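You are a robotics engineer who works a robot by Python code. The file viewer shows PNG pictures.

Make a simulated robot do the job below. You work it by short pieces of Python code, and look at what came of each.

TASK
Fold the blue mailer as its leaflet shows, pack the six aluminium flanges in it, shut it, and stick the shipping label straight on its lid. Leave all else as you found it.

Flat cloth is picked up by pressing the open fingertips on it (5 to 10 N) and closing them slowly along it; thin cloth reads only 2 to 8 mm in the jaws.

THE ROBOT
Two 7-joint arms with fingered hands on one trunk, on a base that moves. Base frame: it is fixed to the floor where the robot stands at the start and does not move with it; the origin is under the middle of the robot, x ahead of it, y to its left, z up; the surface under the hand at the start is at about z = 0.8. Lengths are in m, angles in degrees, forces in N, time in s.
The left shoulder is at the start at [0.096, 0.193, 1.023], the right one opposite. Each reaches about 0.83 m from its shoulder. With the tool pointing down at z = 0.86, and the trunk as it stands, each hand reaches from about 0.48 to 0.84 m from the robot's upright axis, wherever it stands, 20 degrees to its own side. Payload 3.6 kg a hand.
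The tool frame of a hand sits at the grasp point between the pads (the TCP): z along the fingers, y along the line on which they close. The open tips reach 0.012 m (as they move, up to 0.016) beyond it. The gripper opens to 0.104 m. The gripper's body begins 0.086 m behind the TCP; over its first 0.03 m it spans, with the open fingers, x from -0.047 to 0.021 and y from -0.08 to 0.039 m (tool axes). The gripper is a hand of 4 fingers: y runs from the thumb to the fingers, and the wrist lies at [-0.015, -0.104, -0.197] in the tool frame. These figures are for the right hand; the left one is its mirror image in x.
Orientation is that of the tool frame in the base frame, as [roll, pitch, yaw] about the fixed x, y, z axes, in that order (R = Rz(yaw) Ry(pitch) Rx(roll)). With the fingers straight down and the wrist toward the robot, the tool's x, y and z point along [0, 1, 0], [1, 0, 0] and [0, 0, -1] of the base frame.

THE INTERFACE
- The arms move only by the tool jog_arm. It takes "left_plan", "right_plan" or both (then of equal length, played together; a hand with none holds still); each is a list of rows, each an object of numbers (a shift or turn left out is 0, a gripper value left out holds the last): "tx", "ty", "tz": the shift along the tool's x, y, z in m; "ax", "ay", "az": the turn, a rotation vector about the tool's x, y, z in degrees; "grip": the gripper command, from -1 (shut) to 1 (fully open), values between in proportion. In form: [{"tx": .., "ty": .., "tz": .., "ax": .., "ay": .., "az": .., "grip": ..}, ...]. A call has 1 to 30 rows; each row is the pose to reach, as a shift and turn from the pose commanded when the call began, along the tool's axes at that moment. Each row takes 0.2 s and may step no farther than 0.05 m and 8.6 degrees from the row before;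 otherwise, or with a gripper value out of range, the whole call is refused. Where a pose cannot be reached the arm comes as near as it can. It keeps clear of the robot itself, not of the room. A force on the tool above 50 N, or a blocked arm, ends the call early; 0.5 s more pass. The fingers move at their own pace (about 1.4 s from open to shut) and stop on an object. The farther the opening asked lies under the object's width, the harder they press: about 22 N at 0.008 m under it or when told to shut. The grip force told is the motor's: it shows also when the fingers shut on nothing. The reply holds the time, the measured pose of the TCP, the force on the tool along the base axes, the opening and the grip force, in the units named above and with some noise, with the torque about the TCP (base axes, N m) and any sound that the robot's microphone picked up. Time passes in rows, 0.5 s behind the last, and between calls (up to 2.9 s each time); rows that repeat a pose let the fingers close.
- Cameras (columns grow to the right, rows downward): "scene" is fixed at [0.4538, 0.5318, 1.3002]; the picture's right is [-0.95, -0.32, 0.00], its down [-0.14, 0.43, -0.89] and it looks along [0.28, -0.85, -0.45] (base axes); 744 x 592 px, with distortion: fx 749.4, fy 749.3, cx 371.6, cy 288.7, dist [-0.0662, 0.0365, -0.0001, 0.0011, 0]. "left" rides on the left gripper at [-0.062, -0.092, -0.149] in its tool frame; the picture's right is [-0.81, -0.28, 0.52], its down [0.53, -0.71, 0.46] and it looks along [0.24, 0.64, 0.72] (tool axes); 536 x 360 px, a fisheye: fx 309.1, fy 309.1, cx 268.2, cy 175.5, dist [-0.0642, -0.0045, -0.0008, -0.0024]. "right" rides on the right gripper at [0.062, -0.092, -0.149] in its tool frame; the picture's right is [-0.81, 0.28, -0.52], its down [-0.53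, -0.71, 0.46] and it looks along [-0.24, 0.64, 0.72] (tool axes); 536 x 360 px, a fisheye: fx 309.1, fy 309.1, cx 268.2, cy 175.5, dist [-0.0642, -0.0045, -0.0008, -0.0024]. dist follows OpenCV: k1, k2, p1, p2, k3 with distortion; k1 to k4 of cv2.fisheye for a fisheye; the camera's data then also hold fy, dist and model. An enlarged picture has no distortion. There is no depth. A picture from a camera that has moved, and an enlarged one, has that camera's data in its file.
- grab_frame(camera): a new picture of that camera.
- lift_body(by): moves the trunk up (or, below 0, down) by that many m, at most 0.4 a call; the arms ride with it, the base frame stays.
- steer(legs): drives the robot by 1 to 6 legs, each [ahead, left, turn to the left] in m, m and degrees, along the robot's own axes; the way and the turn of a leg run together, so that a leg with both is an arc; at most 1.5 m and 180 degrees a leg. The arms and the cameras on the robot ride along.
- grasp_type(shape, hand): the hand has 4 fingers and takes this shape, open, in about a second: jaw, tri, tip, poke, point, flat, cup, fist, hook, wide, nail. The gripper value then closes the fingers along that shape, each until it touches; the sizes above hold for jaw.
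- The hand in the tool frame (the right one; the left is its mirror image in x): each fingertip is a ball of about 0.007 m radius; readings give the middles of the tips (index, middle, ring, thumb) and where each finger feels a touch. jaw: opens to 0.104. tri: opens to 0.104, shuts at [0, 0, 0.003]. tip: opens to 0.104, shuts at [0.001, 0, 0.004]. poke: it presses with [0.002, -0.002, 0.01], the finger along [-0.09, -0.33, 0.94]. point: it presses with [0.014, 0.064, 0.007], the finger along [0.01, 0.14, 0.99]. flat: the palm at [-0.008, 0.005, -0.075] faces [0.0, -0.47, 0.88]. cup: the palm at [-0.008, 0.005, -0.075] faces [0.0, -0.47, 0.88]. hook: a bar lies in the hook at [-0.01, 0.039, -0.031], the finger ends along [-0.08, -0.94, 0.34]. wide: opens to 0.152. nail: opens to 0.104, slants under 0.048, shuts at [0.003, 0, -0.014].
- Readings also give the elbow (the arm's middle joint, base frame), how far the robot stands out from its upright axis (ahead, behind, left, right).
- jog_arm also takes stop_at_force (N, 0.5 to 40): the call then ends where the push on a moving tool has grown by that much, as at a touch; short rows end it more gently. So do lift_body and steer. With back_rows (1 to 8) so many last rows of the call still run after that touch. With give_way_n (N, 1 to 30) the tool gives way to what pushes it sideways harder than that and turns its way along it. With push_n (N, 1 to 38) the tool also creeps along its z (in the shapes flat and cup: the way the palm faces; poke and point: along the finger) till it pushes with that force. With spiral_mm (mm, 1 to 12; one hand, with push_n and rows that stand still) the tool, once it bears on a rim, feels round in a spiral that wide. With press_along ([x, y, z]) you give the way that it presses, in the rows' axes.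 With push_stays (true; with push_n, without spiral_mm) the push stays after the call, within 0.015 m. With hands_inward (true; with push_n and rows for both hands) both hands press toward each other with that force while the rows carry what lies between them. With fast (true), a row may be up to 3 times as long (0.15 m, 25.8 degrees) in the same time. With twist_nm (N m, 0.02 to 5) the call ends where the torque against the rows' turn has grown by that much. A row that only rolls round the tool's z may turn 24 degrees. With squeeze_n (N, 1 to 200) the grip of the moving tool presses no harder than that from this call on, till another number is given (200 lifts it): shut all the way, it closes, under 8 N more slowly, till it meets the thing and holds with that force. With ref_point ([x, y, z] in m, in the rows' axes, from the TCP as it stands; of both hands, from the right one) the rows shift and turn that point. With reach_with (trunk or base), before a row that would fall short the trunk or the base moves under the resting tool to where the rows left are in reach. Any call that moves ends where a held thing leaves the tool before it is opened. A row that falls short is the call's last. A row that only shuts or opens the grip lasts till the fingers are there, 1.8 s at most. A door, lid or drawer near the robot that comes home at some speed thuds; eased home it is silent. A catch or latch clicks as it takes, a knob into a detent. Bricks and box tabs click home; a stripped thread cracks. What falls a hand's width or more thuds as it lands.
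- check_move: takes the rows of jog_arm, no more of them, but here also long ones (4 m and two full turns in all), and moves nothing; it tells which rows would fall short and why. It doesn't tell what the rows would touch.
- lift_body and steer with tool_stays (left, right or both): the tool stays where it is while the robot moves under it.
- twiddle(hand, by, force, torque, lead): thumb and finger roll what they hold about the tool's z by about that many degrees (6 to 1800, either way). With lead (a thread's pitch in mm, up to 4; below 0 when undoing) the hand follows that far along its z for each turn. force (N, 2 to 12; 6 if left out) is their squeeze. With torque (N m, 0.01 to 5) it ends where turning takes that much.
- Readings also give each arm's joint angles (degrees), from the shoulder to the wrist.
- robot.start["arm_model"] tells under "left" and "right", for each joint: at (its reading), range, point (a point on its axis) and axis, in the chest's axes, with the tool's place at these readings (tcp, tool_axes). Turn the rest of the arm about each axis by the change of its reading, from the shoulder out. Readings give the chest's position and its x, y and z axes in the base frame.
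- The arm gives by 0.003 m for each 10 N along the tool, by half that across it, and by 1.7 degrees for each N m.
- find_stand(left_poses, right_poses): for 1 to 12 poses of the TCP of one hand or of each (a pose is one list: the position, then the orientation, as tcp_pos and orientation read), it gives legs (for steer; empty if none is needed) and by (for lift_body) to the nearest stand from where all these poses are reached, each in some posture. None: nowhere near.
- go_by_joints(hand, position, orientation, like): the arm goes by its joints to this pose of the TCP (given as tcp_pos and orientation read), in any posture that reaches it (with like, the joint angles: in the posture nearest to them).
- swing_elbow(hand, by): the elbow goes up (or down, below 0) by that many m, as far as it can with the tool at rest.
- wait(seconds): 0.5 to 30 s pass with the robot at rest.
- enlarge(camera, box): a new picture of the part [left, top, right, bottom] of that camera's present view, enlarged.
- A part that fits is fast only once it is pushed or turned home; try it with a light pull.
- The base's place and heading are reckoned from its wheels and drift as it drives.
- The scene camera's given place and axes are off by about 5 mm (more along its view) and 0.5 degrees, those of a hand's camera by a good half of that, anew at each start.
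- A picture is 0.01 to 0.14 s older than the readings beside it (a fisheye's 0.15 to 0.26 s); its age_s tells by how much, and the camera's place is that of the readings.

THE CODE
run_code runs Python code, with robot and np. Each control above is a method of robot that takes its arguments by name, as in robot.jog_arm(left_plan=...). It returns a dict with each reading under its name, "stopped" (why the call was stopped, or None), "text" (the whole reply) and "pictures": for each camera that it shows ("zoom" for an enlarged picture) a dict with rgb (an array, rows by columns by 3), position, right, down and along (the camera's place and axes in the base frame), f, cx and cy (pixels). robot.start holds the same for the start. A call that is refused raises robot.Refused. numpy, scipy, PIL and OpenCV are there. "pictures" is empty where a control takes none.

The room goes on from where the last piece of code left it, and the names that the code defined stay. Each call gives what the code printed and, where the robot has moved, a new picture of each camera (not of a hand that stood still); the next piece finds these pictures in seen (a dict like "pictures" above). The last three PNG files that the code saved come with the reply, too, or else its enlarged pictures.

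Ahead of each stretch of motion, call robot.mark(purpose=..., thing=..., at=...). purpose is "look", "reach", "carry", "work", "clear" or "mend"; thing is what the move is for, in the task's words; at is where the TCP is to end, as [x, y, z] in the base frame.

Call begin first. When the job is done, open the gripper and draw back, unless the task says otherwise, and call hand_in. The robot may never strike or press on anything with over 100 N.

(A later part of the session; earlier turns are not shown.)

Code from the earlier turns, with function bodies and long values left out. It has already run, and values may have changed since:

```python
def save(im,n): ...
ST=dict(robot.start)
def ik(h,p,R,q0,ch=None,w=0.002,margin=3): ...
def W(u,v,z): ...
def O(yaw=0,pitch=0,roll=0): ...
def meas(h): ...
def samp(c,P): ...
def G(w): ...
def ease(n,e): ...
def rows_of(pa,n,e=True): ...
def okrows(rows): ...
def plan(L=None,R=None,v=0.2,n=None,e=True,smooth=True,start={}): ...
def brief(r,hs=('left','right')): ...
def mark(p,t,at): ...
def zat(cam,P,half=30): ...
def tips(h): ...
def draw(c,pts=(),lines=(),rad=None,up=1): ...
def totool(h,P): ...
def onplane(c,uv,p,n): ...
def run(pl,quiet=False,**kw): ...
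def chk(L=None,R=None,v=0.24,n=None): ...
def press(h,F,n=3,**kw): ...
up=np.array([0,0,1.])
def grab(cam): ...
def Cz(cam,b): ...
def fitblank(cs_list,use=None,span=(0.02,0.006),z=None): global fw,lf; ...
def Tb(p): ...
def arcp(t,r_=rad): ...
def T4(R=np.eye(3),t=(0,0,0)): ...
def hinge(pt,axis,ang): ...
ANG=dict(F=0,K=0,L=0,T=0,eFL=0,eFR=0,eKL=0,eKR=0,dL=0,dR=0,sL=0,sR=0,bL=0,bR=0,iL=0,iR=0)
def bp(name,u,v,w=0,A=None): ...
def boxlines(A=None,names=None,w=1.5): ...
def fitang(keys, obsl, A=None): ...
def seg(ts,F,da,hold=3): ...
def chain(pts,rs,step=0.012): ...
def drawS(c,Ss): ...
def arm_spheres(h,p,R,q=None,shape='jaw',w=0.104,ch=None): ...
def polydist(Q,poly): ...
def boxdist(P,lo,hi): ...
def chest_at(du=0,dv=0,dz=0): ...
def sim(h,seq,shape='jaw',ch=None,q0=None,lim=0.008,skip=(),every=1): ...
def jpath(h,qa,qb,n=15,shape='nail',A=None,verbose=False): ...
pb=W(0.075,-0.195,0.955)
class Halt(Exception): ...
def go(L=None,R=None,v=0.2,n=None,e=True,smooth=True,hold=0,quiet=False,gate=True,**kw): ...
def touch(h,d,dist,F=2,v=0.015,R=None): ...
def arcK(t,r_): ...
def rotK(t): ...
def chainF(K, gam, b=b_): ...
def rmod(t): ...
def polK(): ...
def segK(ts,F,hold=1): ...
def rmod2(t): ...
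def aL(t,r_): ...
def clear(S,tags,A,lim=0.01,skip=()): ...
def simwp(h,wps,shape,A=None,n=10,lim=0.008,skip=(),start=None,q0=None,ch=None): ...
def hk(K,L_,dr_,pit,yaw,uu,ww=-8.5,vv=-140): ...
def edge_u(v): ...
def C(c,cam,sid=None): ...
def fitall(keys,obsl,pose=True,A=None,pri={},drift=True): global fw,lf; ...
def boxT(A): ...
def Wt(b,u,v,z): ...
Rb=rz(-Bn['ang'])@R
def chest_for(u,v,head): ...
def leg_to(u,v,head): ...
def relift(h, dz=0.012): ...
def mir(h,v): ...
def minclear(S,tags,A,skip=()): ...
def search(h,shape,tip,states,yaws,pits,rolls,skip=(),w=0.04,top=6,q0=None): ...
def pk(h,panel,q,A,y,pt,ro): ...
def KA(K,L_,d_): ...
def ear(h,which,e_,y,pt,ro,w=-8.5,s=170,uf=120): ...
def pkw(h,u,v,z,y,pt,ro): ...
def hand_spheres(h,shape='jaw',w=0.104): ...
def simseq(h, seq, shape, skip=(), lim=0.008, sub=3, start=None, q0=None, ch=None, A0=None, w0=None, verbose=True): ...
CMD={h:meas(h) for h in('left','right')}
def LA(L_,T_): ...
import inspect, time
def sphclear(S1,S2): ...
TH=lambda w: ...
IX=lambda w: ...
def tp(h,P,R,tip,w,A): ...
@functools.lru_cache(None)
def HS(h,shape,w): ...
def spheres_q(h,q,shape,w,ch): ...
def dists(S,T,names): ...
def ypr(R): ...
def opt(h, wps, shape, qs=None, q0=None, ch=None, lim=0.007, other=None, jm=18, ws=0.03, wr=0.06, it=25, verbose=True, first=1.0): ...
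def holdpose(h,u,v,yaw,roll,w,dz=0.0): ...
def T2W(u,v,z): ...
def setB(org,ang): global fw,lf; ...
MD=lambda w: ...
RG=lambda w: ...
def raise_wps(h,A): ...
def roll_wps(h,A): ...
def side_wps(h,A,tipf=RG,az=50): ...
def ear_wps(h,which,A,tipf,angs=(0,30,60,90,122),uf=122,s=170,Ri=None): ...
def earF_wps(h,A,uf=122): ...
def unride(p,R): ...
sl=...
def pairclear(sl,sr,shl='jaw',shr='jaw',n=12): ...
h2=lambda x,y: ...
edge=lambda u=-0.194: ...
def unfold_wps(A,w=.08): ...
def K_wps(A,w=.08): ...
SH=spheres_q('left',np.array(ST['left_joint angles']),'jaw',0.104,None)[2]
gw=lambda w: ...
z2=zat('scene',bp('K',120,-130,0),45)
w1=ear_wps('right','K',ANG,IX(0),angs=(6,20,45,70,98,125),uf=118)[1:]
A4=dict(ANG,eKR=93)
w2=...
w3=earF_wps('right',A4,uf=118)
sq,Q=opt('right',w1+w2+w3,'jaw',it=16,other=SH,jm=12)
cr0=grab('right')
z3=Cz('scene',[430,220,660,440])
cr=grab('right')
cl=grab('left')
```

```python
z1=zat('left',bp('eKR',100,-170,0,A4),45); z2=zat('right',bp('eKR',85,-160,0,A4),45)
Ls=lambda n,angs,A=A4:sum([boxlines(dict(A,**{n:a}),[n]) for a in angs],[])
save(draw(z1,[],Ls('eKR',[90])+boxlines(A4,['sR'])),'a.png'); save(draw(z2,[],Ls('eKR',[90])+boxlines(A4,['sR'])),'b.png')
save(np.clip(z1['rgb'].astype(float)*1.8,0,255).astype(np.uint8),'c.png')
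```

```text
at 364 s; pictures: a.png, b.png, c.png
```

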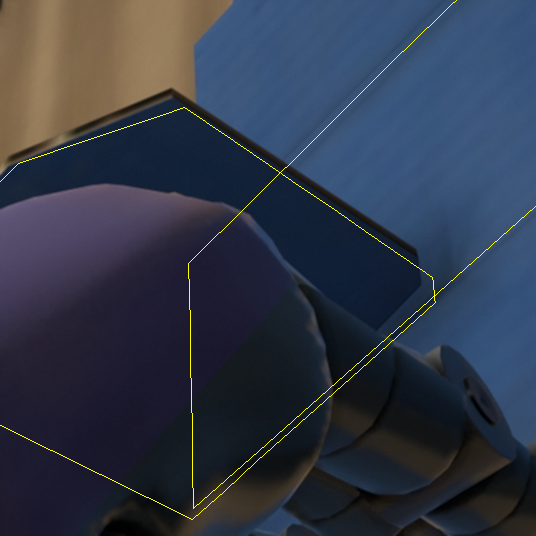

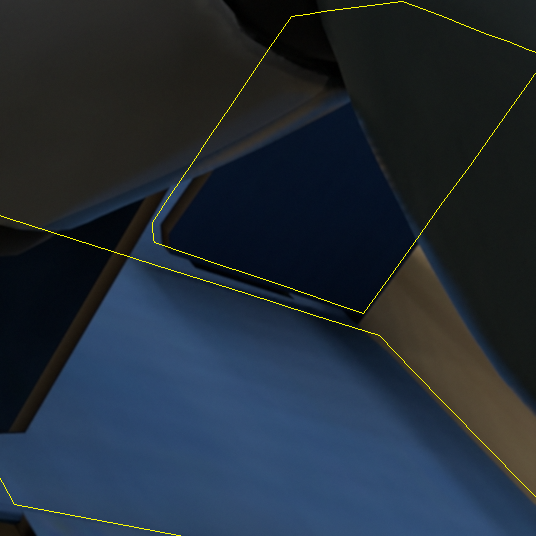

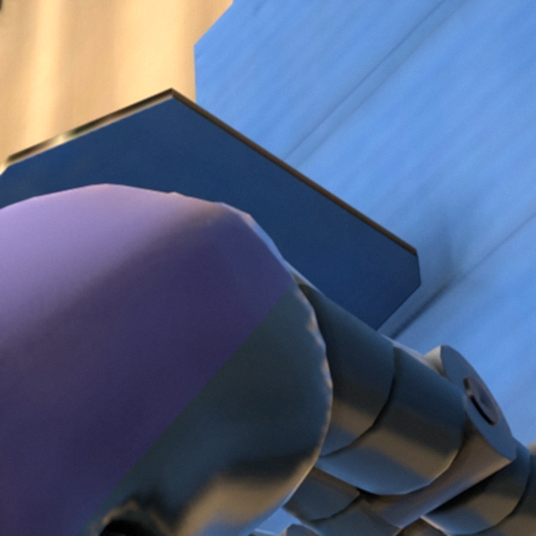

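```python
ANG.update(eKR=87,K=88,L=-28)
def earF_wps(h,A,uf=118,last=127):
    sg=1 if h=='left' else -1; n='eF'+('L' if sg>0 else 'R'); o=[]
    for e_,tf,s,w_,Ri in((0,RG,170,-18,O(-sg*71,39,-sg*7)),(30,RG,172,-8.5,O(-sg*75,42,sg*3)),(60,RG,174,-8.5,O(-sg*80,40,sg*5)),(92,IX,158,-8.5,O(-sg*88,41,sg*10)),(110,IX,161,-8.5,O(-sg*100,42,sg*12)),(last,IX,163,-8.5,O(-sg*114,43,sg*14))):
        A2=dict(A); A2[n]=e_
        if e_>15: A2['F']=max(A2['F'],89.5)
        o.append(dict(P=bp(n,-uf,sg*s,w_,A2),tip=tf(0),w=0.0,A=A2,Ri=Ri))
    return o
sf,Q=opt('right',earF_wps('right',ANG)[1:],'jaw',it=14,other=SH,jm=12)
q,wst,em=simseq('right',sf,'jaw',lim=0.006)
assert all('eFR' in k for k in wst)
press('left',22,n=1,push_stays=True)
mark('work','blue mailer',sf[-1][0])
go(R=[x[:2] for x in sf],v=0.12)
cr0=grab('right'); save(draw(cr0,[],boxlines(sf[-1][3]),up=2),'a.png')
A5=dict(ANG,eFR=89)
Rb=O(88,36,-6); pb=bp('eFR',-122,-165,-45,A5)-Rb@IX(0)
mark('clear','blue mailer',pb)
go(R=[(pb,Rb)],v=0.15)
z1=zat('left',bp('eFR',-100,-170,0,A5),60); cr=grab('right')
save(draw(z1,[],boxlines(A5,['eFR','eKR','sR'])),'b.png'); save(draw(cr,[],boxlines(A5),up=2),'c.png')
```

```text
0 [ -83. -167.  837.] [77. 42. -4.] [20, 50, 3, 102, 128, -71, -89] err 0.0 pen 0.1
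1 [ -56. -152.  834.] [ 85.  42. -13.] [27, 47, -2, 99, 126, -72, -94] err 0.0 pen 0.1
2 [ -28. -131.  842.] [ 96.  45. -25.] [34, 41, -3, 95, 124, -75, -101] err 0.0 pen 0.2
3 [ -23. -114.  844.] [121.  39. -33.] [50, 38, -13, 83, 122, -94, -110] err 0.0 pen 0.2
4 [-25. -99. 842.] [123.  46. -30.] [54, 34, -16, 76, 125, -99, -108] err 0.0 pen 0.1
cost 2.2
right ikerr 0.0000 [54, 34, -18, 76, 126, -99, -108] {'ring/eFR': (0, 1.0), 'middle/eFR': (-1, 2.3), 'index/eFR': (-1, 2.7), 'ring/eKR': (-3, 3.5)}
Traceback (most recent call last):
  File "code135", line 12, in <module>
    assert all('eFR' in k for k in wst)
           ~~~^^^^^^^^^^^^^^^^^^^^^^^^^
AssertionError
at 364 s; pictures: none, as the robot has not moved
```

```python
def earF_wps(h,A,uf=118,last=127):
    sg=1 if h=='left' else -1; n='eF'+('L' if sg>0 else 'R'); o=[]
    for e_,tf,s,w_,Ri in((0,RG,170,-18,O(-sg*71,39,-sg*7)),(30,RG,172,-8.5,O(-sg*77,42,sg*3)),(60,RG,174,-8.5,O(-sg*88,40,sg*10)),(85,RG,176,-8.5,O(-sg*105,41,sg*20)),(107,RG,177,-8.5,O(-sg*122,40,sg*28)),(last,RG,177,-8.5,O(-sg*138,40,sg*30))):
        A2=dict(A); A2[n]=e_
        if e_>15: A2['F']=max(A2['F'],89.5)
        o.append(dict(P=bp(n,-uf,sg*s,w_,A2),tip=tf(0),w=0.0,A=A2,Ri=Ri,cone=0.15))
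    return o
sf,Q=opt('right',earF_wps('right',ANG)[1:],'jaw',it=20,other=SH,jm=12)
q,wst,em=simseq('right',sf,'jaw',lim=0.008)
chk(R=[x[:2] for x in sf])
```

```text
0 [ -83. -171.  836.] [84. 39. -5.] [27, 51, 0, 100, 126, -77, -89] err 0.0 pen 0.0
1 [ -55. -158.  833.] [ 99.  37. -15.] [39, 48, -8, 93, 123, -85, -97] err 0.0 pen 0.0
2 [ -38. -140.  830.] [115.  34. -23.] [50, 44, -16, 86, 120, -93, -106] err 0.0 pen 0.0
3 [ -31. -121.  828.] [133.  30. -30.] [61, 41, -27, 79, 120, -101, -117] err 0.0 pen 0.0
4 [ -32. -104.  826.] [152.  25. -35.] [74, 39, -45, 72, 123, -106, -131] err 0.1 pen 0.1
cost 3.4
right ikerr 0.0000 [69, 35, -33, 72, 116, -112, -128] {'ring/eFR': (-1, 1.3), 'middle/eFR': (0, 4.4), 'index/eFR': (3, 4.4)}
['every row is in reach']
at 366 s; pictures: scene
```

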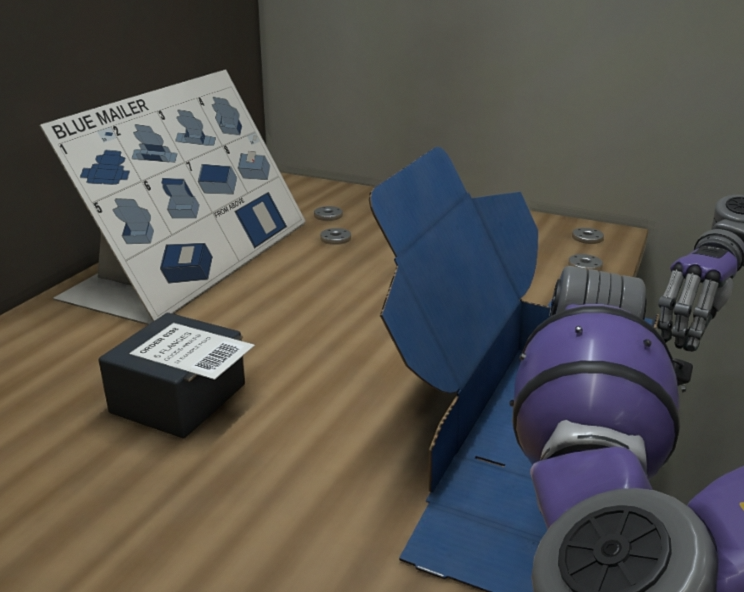

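```python
def earF_wps(h,A,uf=118,last=127):
    sg=1 if h=='left' else -1; n='eF'+('L' if sg>0 else 'R'); o=[]
    for e_,tf,s,w_,Ri in((0,RG,170,-18,O(-sg*71,39,-sg*7)),(30,RG,172,-8.5,O(-sg*75,40,0)),(60,RG,176,-8.5,O(-sg*80,40,sg*5)),(90,IX,150,-8.5,O(-sg*86,40,sg*8)),(109,IX,152,-8.5,O(-sg*88,40,sg*10)),(last,IX,154,-8.5,O(-sg*90,40,sg*10))):
        A2=dict(A); A2[n]=e_
        if e_>15: A2['F']=max(A2['F'],89.5)
        o.append(dict(P=bp(n,-uf,sg*s,w_,A2),tip=tf(0),w=0.0,A=A2,R0=Ri,wR=0.15,cone=0.15,skip=[('middle',n),('ring',n),('index',n)] if e_ in(60,90) else []))
    return o
sf,Q=opt('right',earF_wps('right',ANG)[1:],'jaw',it=14,other=SH,jm=12,lim=0.005)
q,wst,em=simseq('right',sf,'jaw',lim=0.008)
assert all('eFR' in k or v[0]>=3 for k,v in wst.items())
press('left',22,n=1,push_stays=True)
mark('work','blue mailer',sf[-1][0])
go(R=[x[:2] for x in sf],v=0.12)
cr0=grab('right'); save(draw(cr0,[],boxlines(sf[-1][3]),up=2),'a.png')
A5=dict(ANG,eFR=89)
Rb=O(80,34,-4); pb=bp('eFR',-122,-155,-50,A5)-Rb@IX(0)
mark('clear','blue mailer',pb)
go(R=[(pb,Rb)],v=0.15)
z1=zat('left',bp('eFR',-100,-170,0,A5),60); cr=grab('right')
save(draw(z1,[],boxlines(A5,['eFR','eKR','sR'])),'b.png'); save(draw(cr,[],boxlines(A5),up=2),'c.png')
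```

```text
0 [ -83. -168.  838.] [75. 40.  0.] [22, 51, 2, 102, 127, -72, -84] err 0.0 pen 0.0
1 [ -55. -153.  837.] [80. 40. -5.] [30, 48, -3, 99, 124, -73, -86] err 0.0 pen 0.0
2 [ -37. -132.  842.] [85. 40. -8.] [37, 46, -8, 97, 122, -74, -86] err 0.0 pen 0.0
3 [ -34. -119.  842.] [ 88.  40. -10.] [39, 45, -10, 98, 121, -74, -87] err 0.0 pen 0.0
4 [ -35. -107.  842.] [89. 41. -9.] [40, 43, -12, 97, 121, -75, -87] err 0.0 pen 0.1
cost 0.4
right ikerr 0.0000 [40, 44, -12, 97, 121, -75, -87] {'ring/eFR': (0, 1.0), 'middle/eFR': (2, 2.3), 'index/eFR': (0, 3.0), 'ring/eKR': (4, 3.7)}
L uvz [-15.   18.6 812.1] ypr [-84.    1.4   9.3] F [-0.8  0.5 25.9] w 0.093 gf 0.0 q [85, 36, -73, 117, 57, -59, -7] elb [-0.12  0.4   0.98]
  t | 368.4 | left_still pressing with: 22 | left_touch: [[-0.009, 0.0586, 0.0091], [0.0067, 0.0616, 0.013], -, [-0.0046, -0.0671, 0.0065]] | left joints allow a turn about the tool's z of: [190.0, -140.0]
R uvz [ -34.3 -107.7  841.7] ypr [89.4 41.1 -9.3] F [ 0.4 -1.5  0.5] w 0.0 gf 22.4 q [40, 44, -12, 98, 122, -74, -87] elb [-0.34 -0.34  0.91]
  t | 371.0 | left_still pressing with: 22 | left_touch: [[-0.0101, 0.0604, 0.0089], -, -, [-0.0046, -0.0679, 0.0065]] | right joints allow a turn about the tool's z of: [60.0, -120.0]
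R uvz [ -35.2 -173.6  847.8] ypr [80.1 34.2 -4.1] F [ 0.   0.7 -0.1] w 0.0 gf 21.9 q [38, 52, -7, 97, 122, -74, -82] elb [-0.36 -0.37  0.94]
  t | 373.4 | left_still pressing with: 22 | left_touch: [[-0.0105, 0.06, 0.0096], -, -, [-0.0041, -0.0668, 0.0066]] | right joints allow a turn about the tool's z of: [60.0, -120.0]
at 375 s; pictures: scene, right, a.png, b.png, c.png
```

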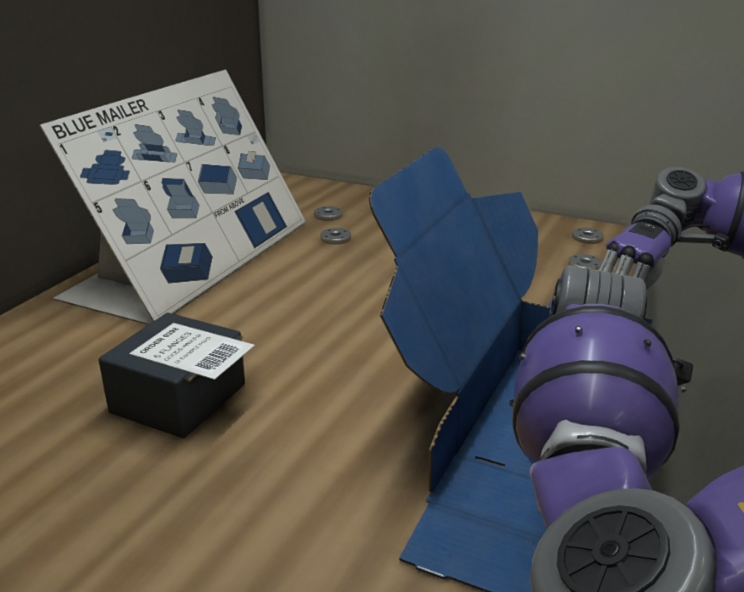

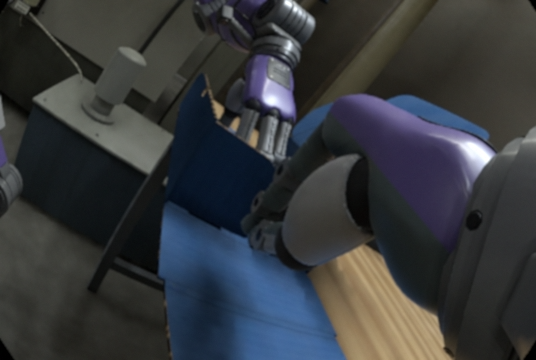

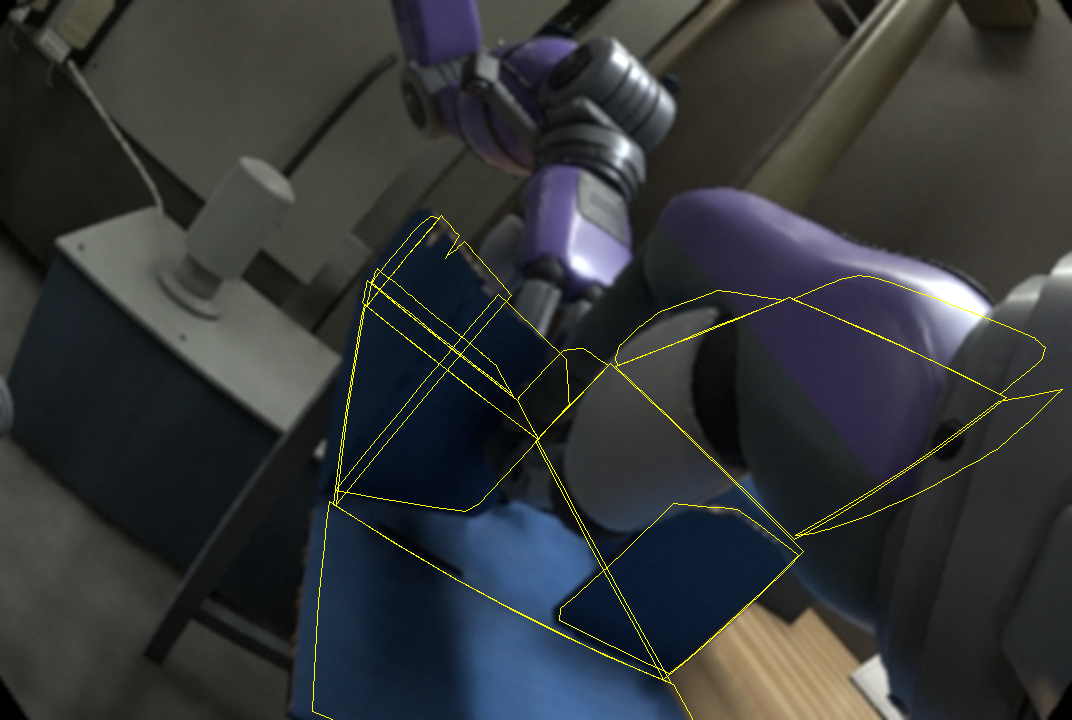

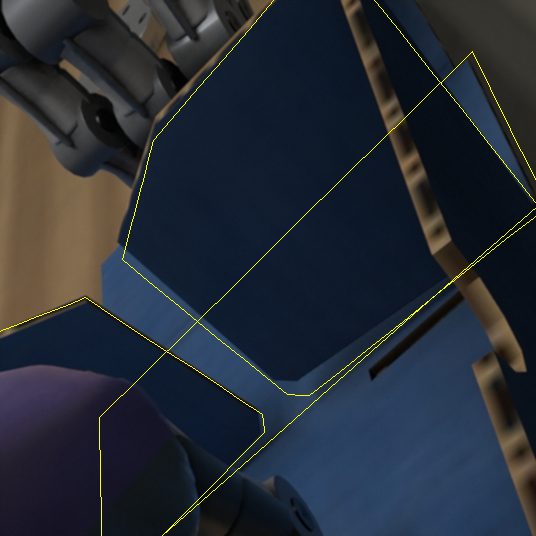

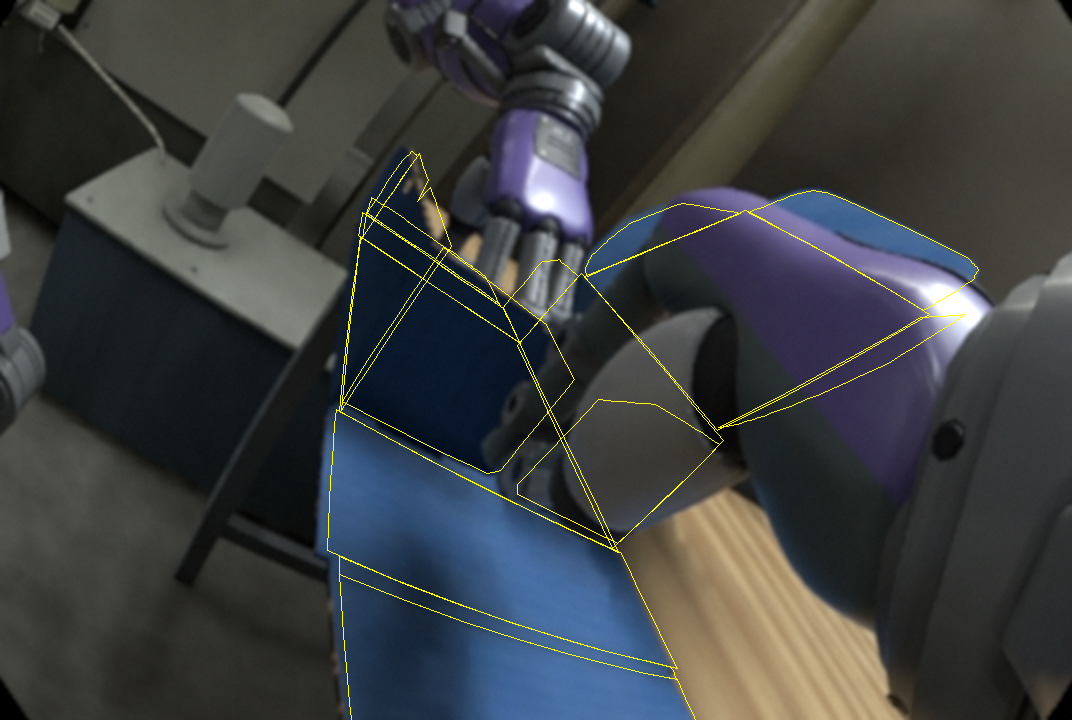

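```python
ANG.update(eFR=88,eKR=88)
pH,RH=holdpose('right',0.002,-0.045,58,3,0.08); print(ypr(RH))
qH=ik('right',pH,RH,np.array(ST['right_joint angles']))[0]; print(qH.round(0)); SHr,tHr=spheres_q('right',qH,'jaw',0.08,None)[2:]
print(clear(SHr,tHr,ANG,0.02,skip=('floor','table')))
sr=[(W(-0.025,-0.175,0.915),O(72,20,0),0.04,ANG),(W(-0.005,-0.09,0.925),O(62,6,2),0.08,ANG),(pH+up*0.075,RH,0.08,ANG),(pH+up*0.014,RH,0.08,ANG)]
relift('left')
w0=[dict(P=W(-0.01,0.06,0.915),w=.09,wp=0.3,Ri=O(-80,8,5)),dict(P=W(0.035,0.19,0.91),w=.04,wp=0.1,Ri=O(-65,22,-10)),dict(P=W(0.09,0.215,0.86),w=.008,wp=0.2,Ri=O(-52,28,-20))]
w1=ear_wps('left','K',ANG,IX(0),angs=(1,20,45,70,98,127),uf=118,Ri=O(-48,33,-22))
A4=dict(ANG,eKL=90)
w2=[dict(P=bp('eKL',120,168,-22,A4),tip=IX(0),w=0.,A=A4,wp=0.5,Ri=O(-43,35,-20)),dict(P=W(-0.02,0.205,0.85),tip=IX(0),w=0.,A=A4,wp=0.3,Ri=O(-55,35,-15)),dict(P=W(-0.085,0.215,0.85),tip=RG(0),w=0.,A=A4,wp=0.3,Ri=O(-65,35,-12))]
w3=earF_wps('left',A4,last=128)
sq,Q=opt('left',w0+w1+w2+w3,'jaw',it=14,other=SHr,jm=12,lim=0.007)
sl=[(CMD['left'][0]+up*0.05,CMD['left'][1],0.104,ANG)]+sq[:4]
q,wl,_=simseq('left',sl,'jaw',lim=0.008,skip=('floor','table')); simseq('right',sr,'jaw',lim=0.008,w0=0.0); print(pairclear(sl,sr))
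q,_,_=simseq('left',sq[4:9],'jaw',lim=0.006,start=sq[3][:2],q0=q,w0=0.)
q,_,_=simseq('left',sq[9:13],'jaw',lim=0.006,start=sq[8][:2],q0=q,w0=0.,A0=sq[8][3])
q,_,_=simseq('left',sq[13:],'jaw',lim=0.006,start=sq[12][:2],q0=q,w0=0.,A0=A4)
```

```text
[58.      1.4235  3.    ]
[ 55.  31. -26. 114.  59. -83. -19.]
{'ring/K': 10, 'ring/L': 15, 'thumb/eFR': 19}
Traceback (most recent call last):
  File "code138", line 9, in <module>
    w1=ear_wps('left','K',ANG,IX(0),angs=(1,20,45,70,98,127),uf=118,Ri=O(-48,33,-22))
  File "code113", line 19, in ear_wps
    o.append(dict(P=bp(n,uf if which=='K' else -uf,sg*s,-18 if i==0 else -8.5,A2),tip=tipf,w=0.0,A=A2,Ri=Ri or O(-sg*75,28,0)))
                                                                                                         ^^^^^^^^^^^^^^^^^^^^
ValueError: The truth value of an array with more than one element is ambiguous. Use a.any() or a.all()
at 375 s; pictures: none, as the robot has not moved
```

```python
exec(inspect.getsource(ear_wps).replace('Ri=Ri or O(-sg*75,28,0)','Ri=Ri if Ri is not None else O(-sg*50,33,-sg*22)'))
pH,RH=holdpose('right',-0.002,-0.045,60,3,0.08)
qH=ik('right',pH,RH,np.array(ST['right_joint angles']))[0]; SHr,tHr=spheres_q('right',qH,'jaw',0.08,None)[2:]
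sr=[(W(-0.025,-0.175,0.915),O(72,20,0),0.04,ANG),(W(-0.008,-0.09,0.925),O(63,6,2),0.08,ANG),(pH+up*0.075,RH,0.08,ANG),(pH+up*0.014,RH,0.08,ANG)]
w1=ear_wps('left','K',ANG,IX(0),angs=(1,20,45,70,98,127),uf=118)
A4=dict(ANG,eKL=90)
w2=[dict(P=bp('eKL',120,168,-22,A4),tip=IX(0),w=0.,A=A4,wp=0.5,Ri=O(-43,35,-20)),dict(P=W(-0.02,0.205,0.85),tip=IX(0),w=0.,A=A4,wp=0.3,Ri=O(-55,35,-15)),dict(P=W(-0.085,0.215,0.85),tip=RG(0),w=0.,A=A4,wp=0.3,Ri=O(-65,35,-12))]
w3=earF_wps('left',A4,last=128)
sq,Q=opt('left',w0+w1+w2+w3,'jaw',it=12,other=SHr,jm=12,lim=0.007)
sl=[(CMD['left'][0]+up*0.05,CMD['left'][1],0.104,ANG)]+sq[:4]
q,wl,_=simseq('left',sl,'jaw',lim=0.008,skip=('floor','table')); simseq('right',sr,'jaw',lim=0.008,w0=0.0); print(pairclear(sl,sr))
q,_,_=simseq('left',sq[4:9],'jaw',lim=0.006,start=sq[3][:2],q0=q,w0=0.)
q,_,_=simseq('left',sq[9:13],'jaw',lim=0.006,start=sq[8][:2],q0=q,w0=0.,A0=sq[8][3])
q,_,_=simseq('left',sq[13:],'jaw',lim=0.006,start=sq[12][:2],q0=q,w0=0.,A0=A4)
```

```text
0 [-10.  61. 915.] [-82.  16.   4.] [82, 49, -55, 124, 80, -54, -15] err 0.1 pen 0.0
1 [ 35. 189. 910.] [-72.  15.   0.] [75, 64, -44, 114, 100, -54, -34] err 0.0 pen 0.0
2 [ 90. 215. 860.] [-64.  19.  -4.] [69, 59, -43, 98, 106, -50, -46] err 0.0 pen 0.0
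3 [ 96. 180. 841.] [-60.  25. -11.] [66, 54, -43, 94, 111, -45, -48] err 0.3 pen 0.0
4 [ 67. 179. 841.] [-55.  27. -18.] [60, 57, -41, 98, 118, -43, -48] err 0.3 pen 0.0
5 [ 44. 169. 840.] [-45.  28. -28.] [54, 59, -39, 103, 121, -36, -43] err 0.2 pen 0.0
6 [ 27. 151. 839.] [-35.  26. -37.] [50, 60, -41, 108, 122, -27, -36] err 0.1 pen 0.0
7 [ 18. 124. 839.] [-25.  24. -46.] [50, 60, -45, 112, 120, -17, -26] err 0.2 pen 0.0
8 [ 24.  96. 838.] [-15.  21. -55.] [53, 58, -54, 113, 117, -6, -15] err 0.5 pen 0.8
9 [ 23. 146. 842.] [-28.  25. -45.] [44, 58, -35, 109, 122, -26, -32] err 0.0 pen 0.0
10 [-19. 214. 846.] [-44.  27. -35.] [30, 63, -17, 108, 130, -45, -48] err 0.0 pen 0.0
11 [-112.  217.  857.] [-65.  29. -28.] [14, 69, -5, 118, 134, -55, -61] err 0.1 pen 0.0
12 [-124.  173.  842.] [-75.  36. -13.] [12, 63, -7, 124, 127, -47, -73] err 0.1 pen 0.1
13 [-83. 169. 839.] [-76.  39.  -2.] [14, 57, -7, 122, 122, -44, -77] err 0.1 pen 0.0
14 [-55. 153. 837.] [-80.  40.   4.] [22, 52, -11, 119, 117, -45, -77] err 0.0 pen 0.0
15 [-37. 132. 842.] [-85.  40.   8.] [30, 48, -16, 116, 113, -48, -76] err 0.0 pen 0.0
16 [-34. 119. 842.] [-88.  40.  10.] [33, 47, -18, 115, 112, -49, -77] err 0.0 pen 0.0
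17 [-35. 106. 842.] [-89.  41.   9.] [35, 45, -21, 114, 112, -50, -77] err 0.0 pen 0.1
cost 9.9
left ikerr 0.0000 [70, 56, -49, 94, 115, -42, -50] {'index/eKL': (7, 4.7), 'thumb/eKL': (7, 5.0)}
right ikerr 0.0000 [66, 42, -41, 115, 69, -72, -13] {}
[73, 67, 71, 90, 107, 116, 127, 137, 134, 150, 157, 136]
left ikerr 0.0000 [56, 59, -57, 113, 129, -4, -26] {'index/eKL': (-1, 1.3), 'thumb/eKL': (3, 0.7), 'middle/eKL': (2, 5.0)}
left ikerr 0.0000 [24, 76, -27, 124, 146, -37, -90] {'index/eKL': (1, 0.3), 'middle/eKL': (4, 0.3), 'ring/eFL': (3, 4.0)}
left ikerr 0.0000 [46, 57, -40, 114, 129, -37, -88] {'ring/eFL': (0, 1.0), 'middle/eFL': (2, 2.3), 'index/eFL': (0, 3.0), 'ring/eKL': (3, 4.3)}
at 375 s; pictures: none, as the robot has not moved
```

```python
for x,e_ in zip(w1,((-55,30,-18),(-54,31,-20),(-53,33,-20),(-50,35,-21),(-45,37,-22),(-38,38,-22))): x['R0']=O(*e_); x['wR']=0.3; x['cone']=0.2
for x,e_ in zip(w2,((-48,37,-18),(-56,36,-14),(-65,37,-12))): x['R0']=O(*e_); x['wR']=0.2
w3[0]['P']=bp('eFL',-118,170,-21,A4)
sq,Q=opt('left',w0+w1+w2+w3,'jaw',it=10,other=SHr,jm=12,lim=0.007)
sl=[(CMD['left'][0]+up*0.05,CMD['left'][1],0.104,ANG)]+sq[:4]
q,wl,_=simseq('left',sl,'jaw',lim=0.005,skip=('floor','table')); assert not wl
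mark('reach','blue mailer',sl[-1][0])
go(L=[(x[0],x[1],gw(x[2])) for x in sl],R=[(x[0],x[1],gw(x[2])) for x in sr],v=0.2)
touch('right',-up,0.025,F=3,v=0.025)
press('right',22,n=3,push_stays=True)
z3=Cz('scene',[330,110,660,592]); cr=grab('right'); cl=grab('left')
save(draw(z3,list(tips('left'))+list(tips('right')),boxlines(ANG),rad=.007),'b.png'); save(np.vstack([draw(cr,[],boxlines(ANG),up=2),draw(cl,list(tips('right')),boxlines(ANG),up=2,rad=.007)]),'c.png')
```

```text
0 [-10.  61. 916.] [-81.  16.   3.] [84, 50, -57, 123, 81, -53, -14] err 0.2 pen 0.0
1 [ 35. 190. 910.] [-71.  18.  -3.] [73, 65, -43, 112, 106, -53, -37] err 0.0 pen 0.0
2 [ 90. 215. 860.] [-62.  24.  -9.] [66, 58, -40, 95, 114, -50, -51] err 0.0 pen 0.0
3 [ 96. 180. 840.] [-55.  30. -18.] [62, 52, -39, 90, 119, -47, -53] err 0.0 pen 0.0
4 [ 67. 179. 840.] [-54.  31. -20.] [56, 55, -37, 96, 122, -44, -54] err 0.0 pen 0.0
5 [ 45. 169. 840.] [-53.  33. -20.] [51, 57, -35, 102, 123, -38, -55] err 0.0 pen 0.0
6 [ 29. 151. 840.] [-50.  35. -21.] [46, 58, -34, 108, 121, -31, -53] err 0.0 pen 0.0
7 [ 21. 125. 840.] [-45.  37. -22.] [42, 55, -34, 114, 109, -23, -43] err 0.2 pen 0.0
8 [ 26.  98. 839.] [-35.  39. -23.] [34, 44, -26, 118, 75, -21, -17] err 0.6 pen 0.6
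9 [ 25. 146. 844.] [-47.  37. -18.] [33, 47, -16, 114, 99, -36, -41] err 0.0 pen 0.0
10 [-18. 214. 847.] [-56.  36. -14.] [20, 49, 2, 114, 112, -51, -56] err 0.0 pen 0.0
11 [-112.  215.  851.] [-69.  36. -14.] [8, 40, 16, 122, 112, -72, -59] err 0.1 pen 0.0
12 [-127.  173.  841.] [-76.  37. -10.] [9, 43, 6, 125, 111, -64, -64] err 0.1 pen 0.0
13 [-83. 169. 839.] [-77.  39.  -2.] [14, 44, 2, 122, 110, -57, -69] err 0.0 pen 0.0
14 [-55. 153. 837.] [-80.  40.   4.] [20, 42, -3, 119, 108, -55, -72] err 0.0 pen 0.0
15 [-37. 132. 842.] [-85.  40.   8.] [28, 40, -8, 116, 106, -57, -72] err 0.0 pen 0.0
16 [-34. 119. 842.] [-88.  40.  10.] [30, 39, -10, 116, 104, -57, -73] err 0.0 pen 0.0
17 [-35. 106. 842.] [-90.  40.  10.] [32, 38, -13, 115, 105, -57, -73] err 0.0 pen 0.6
cost 11.7
left ikerr 0.0000 [66, 54, -45, 90, 124, -44, -56] {}
L uvz [ 94.5 182.5 831.1] ypr [-55.1  29.  -17.6] F [-0.5 -0.3  0.1] w 0.0003 gf 21.8 q [66, 54, -46, 90, 124, -43, -56] elb [-0.21  0.49  0.98]
R uvz [ -1.6 -44.2 826.1] ypr [60.   1.8  3.1] F [-0.7  0.2 -0.1] w 0.0813 gf 0.0 q [67, 44, -43, 115, 70, -70, -13] elb [-0.24 -0.34  0.95]
  t | 379.9 | left joints allow a turn about the tool's z of: [130.0, -20.0] | right joints allow a turn about the tool's z of: [90.0, -180.0]
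R uvz [ -1.2 -44.3 814.1] ypr [60.1  1.6  3.1] F [ 0.6 -0.   0.4] w 0.081 gf 0.1 q [66, 44, -43, 114, 69, -69, -14] elb [-0.25 -0.34  0.94]
  t | 381.4 | right_touch: [-, -, -, [-0.0049, -0.052, 0.0101]] | right joints allow a turn about the tool's z of: [90.0, -170.0] | stopped in row 5 (right hand): the force on the tool changed by as much as was asked; the commanded pose now lies on the row's line, as far along as the tool got
R uvz [ -2.2 -43.8 813.7] ypr [60.   1.4  2.7] F [-0.8 -0.5 20.8] w 0.0782 gf 0.2 q [66, 43, -44, 114, 68, -69, -14] elb [-0.25 -0.34  0.94]
  t | 382.6 | left_mean force: [-0.16, -0.03, 0.12] | right_mean force: [0.17, 0.27, 15.36] | right_still pressing with: 22 | right_touch: [-, [-0.0152, 0.048, 0.0125], -, [-0.0032, -0.0545, 0.0098]] | right joints allow a turn about the tool's z of: [90.0, -170.0]
at 383 s; pictures: scene, right, left, b.png, c.png
```

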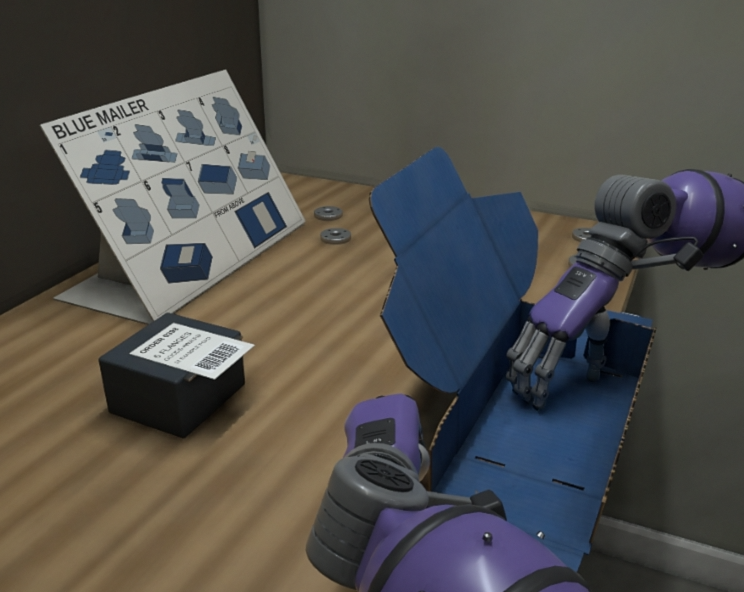

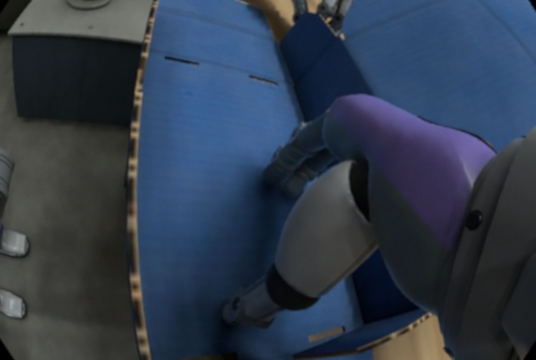

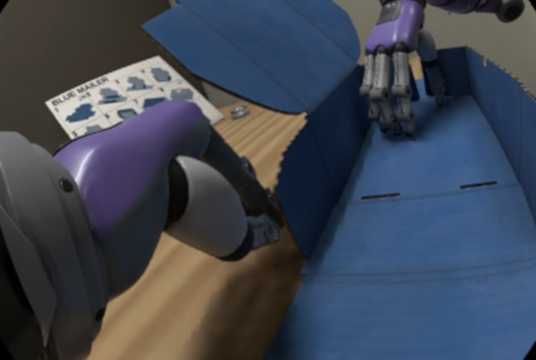

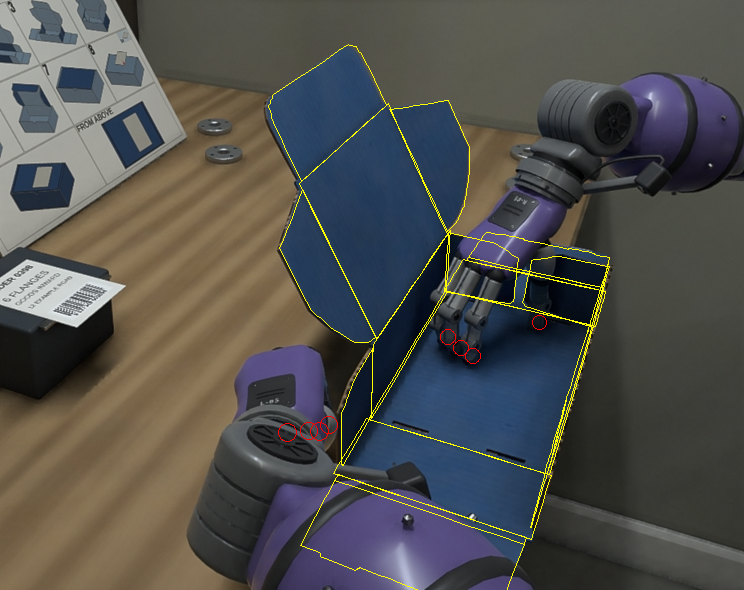

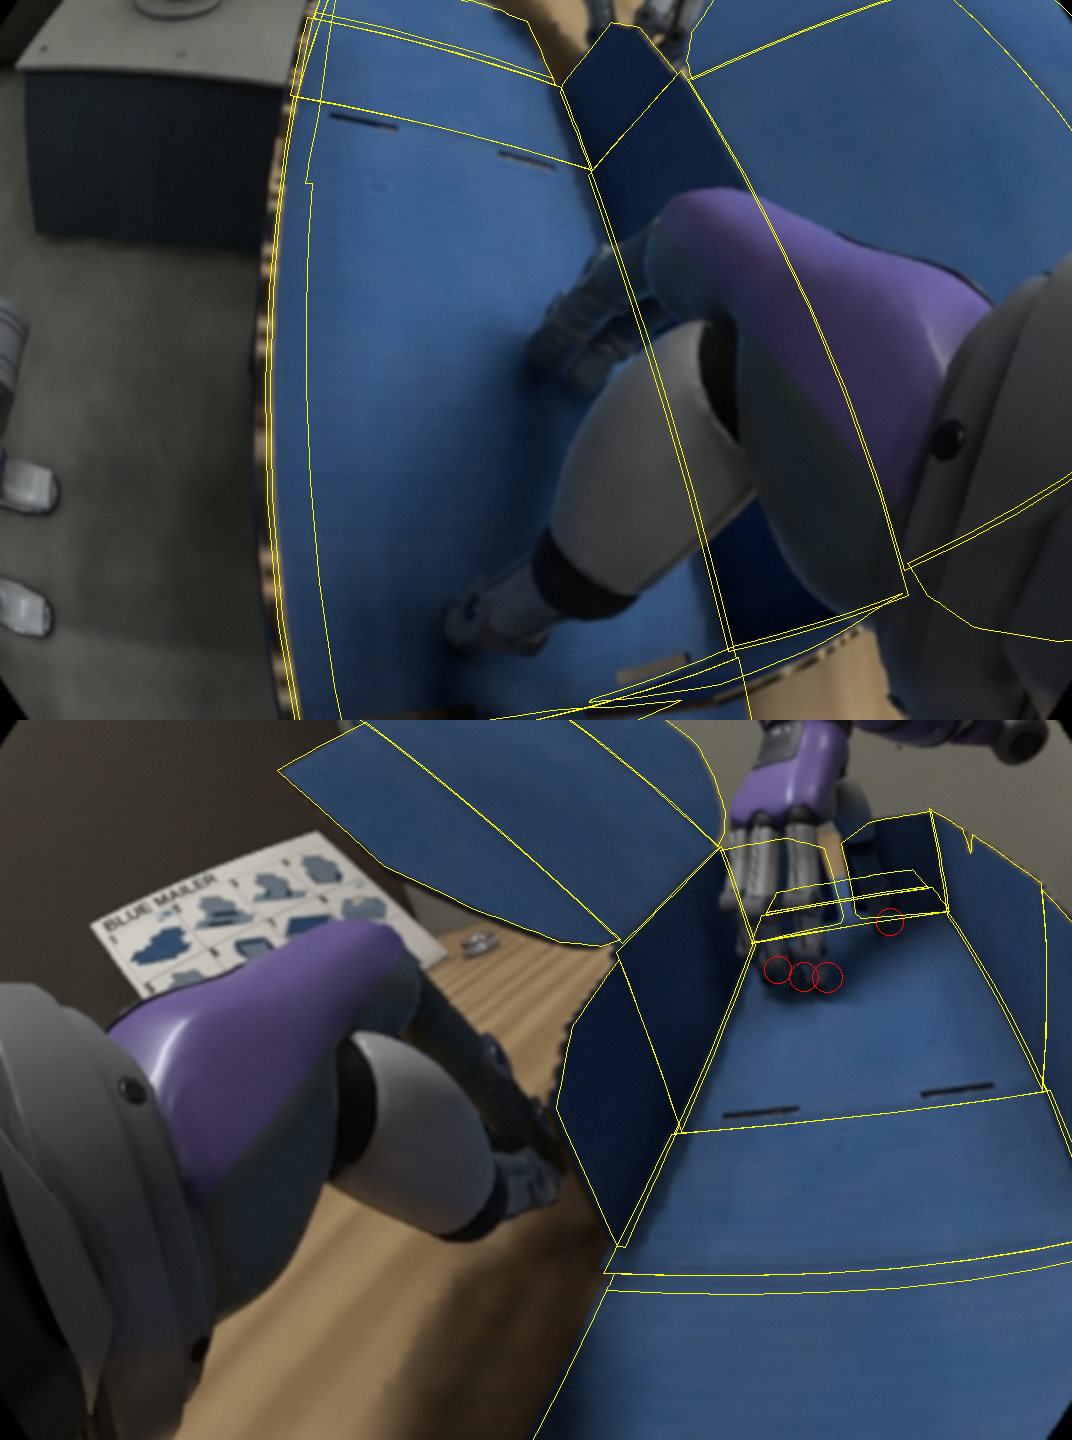

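```python
CMD['left']=meas('left')
q,wl,_=simseq('left',sq[4:9],'jaw',lim=0.004,w0=0.); assert all('eKL' in k for k in wl)
mark('work','blue mailer',sq[8][0])
go(L=[x[:2] for x in sq[4:9]],v=0.12)
cl0=grab('left'); save(draw(cl0,[],boxlines(sq[8][3]),up=2),'a.png')
q,wl,_=simseq('left',sq[9:13],'jaw',lim=0.004,w0=0.,A0=sq[8][3]); assert all('eKL' in k or v[0]>=3 for k,v in wl.items())
mark('reach','blue mailer',sq[12][0])
go(L=[x[:2] for x in sq[9:13]],v=0.18)
z1=zat('scene',bp('eKL',100,150,0,A4),60); z2=zat('right',bp('eKL',100,170,0,A4),45)
save(draw(z1,[],boxlines(A4)),'b.png'); save(draw(z2,[],boxlines(A4)),'c.png')
```

```text
left ikerr 0.0000 [64, 61, -68, 118, 124, 7, -51] {'index/eKL': (-2, 4.3), 'thumb/eKL': (3, 1.0), 'middle/eKL': (0, 4.7), 'ring/eKL': (4, 5.0)}
L uvz [ 25.6  98.7 840.1] ypr [-34.8  39.3 -23.1] F [0.2 1.1 1.8] w 0.0003 gf 22.1 q [69, 62, -74, 118, 116, 9, -42] elb [-0.23  0.51  1.  ]
  t | 384.8 | left_touch: [-, [0.0114, 0.022, 0.0001], -, -] | right_still pressing with: 22 | right_touch: [-, [-0.0158, 0.0464, 0.0117], -, [-0.0029, -0.0546, 0.0099]] | left joints allow a turn about the tool's z of: [0.0, -40.0]
left ikerr 0.0000 [15, 72, -17, 125, 140, -39, -87] {'index/eKL': (3, 0.3)}
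L uvz [-125.3  172.   838.9] ypr [-76.1  36.9 -10.1] F [0.1 0.2 0. ] w 0.0003 gf 21.4 q [13, 67, -12, 124, 133, -42, -81] elb [-0.35  0.55  1.  ]
  t | 387.7 | right_still pressing with: 22 | right_touch: [-, [-0.015, 0.0474, 0.0122], -, [-0.0031, -0.0559, 0.0105]] | left joints allow a turn about the tool's z of: [160.0, -50.0]
at 388 s; pictures: scene, left, a.png, b.png, c.png
```

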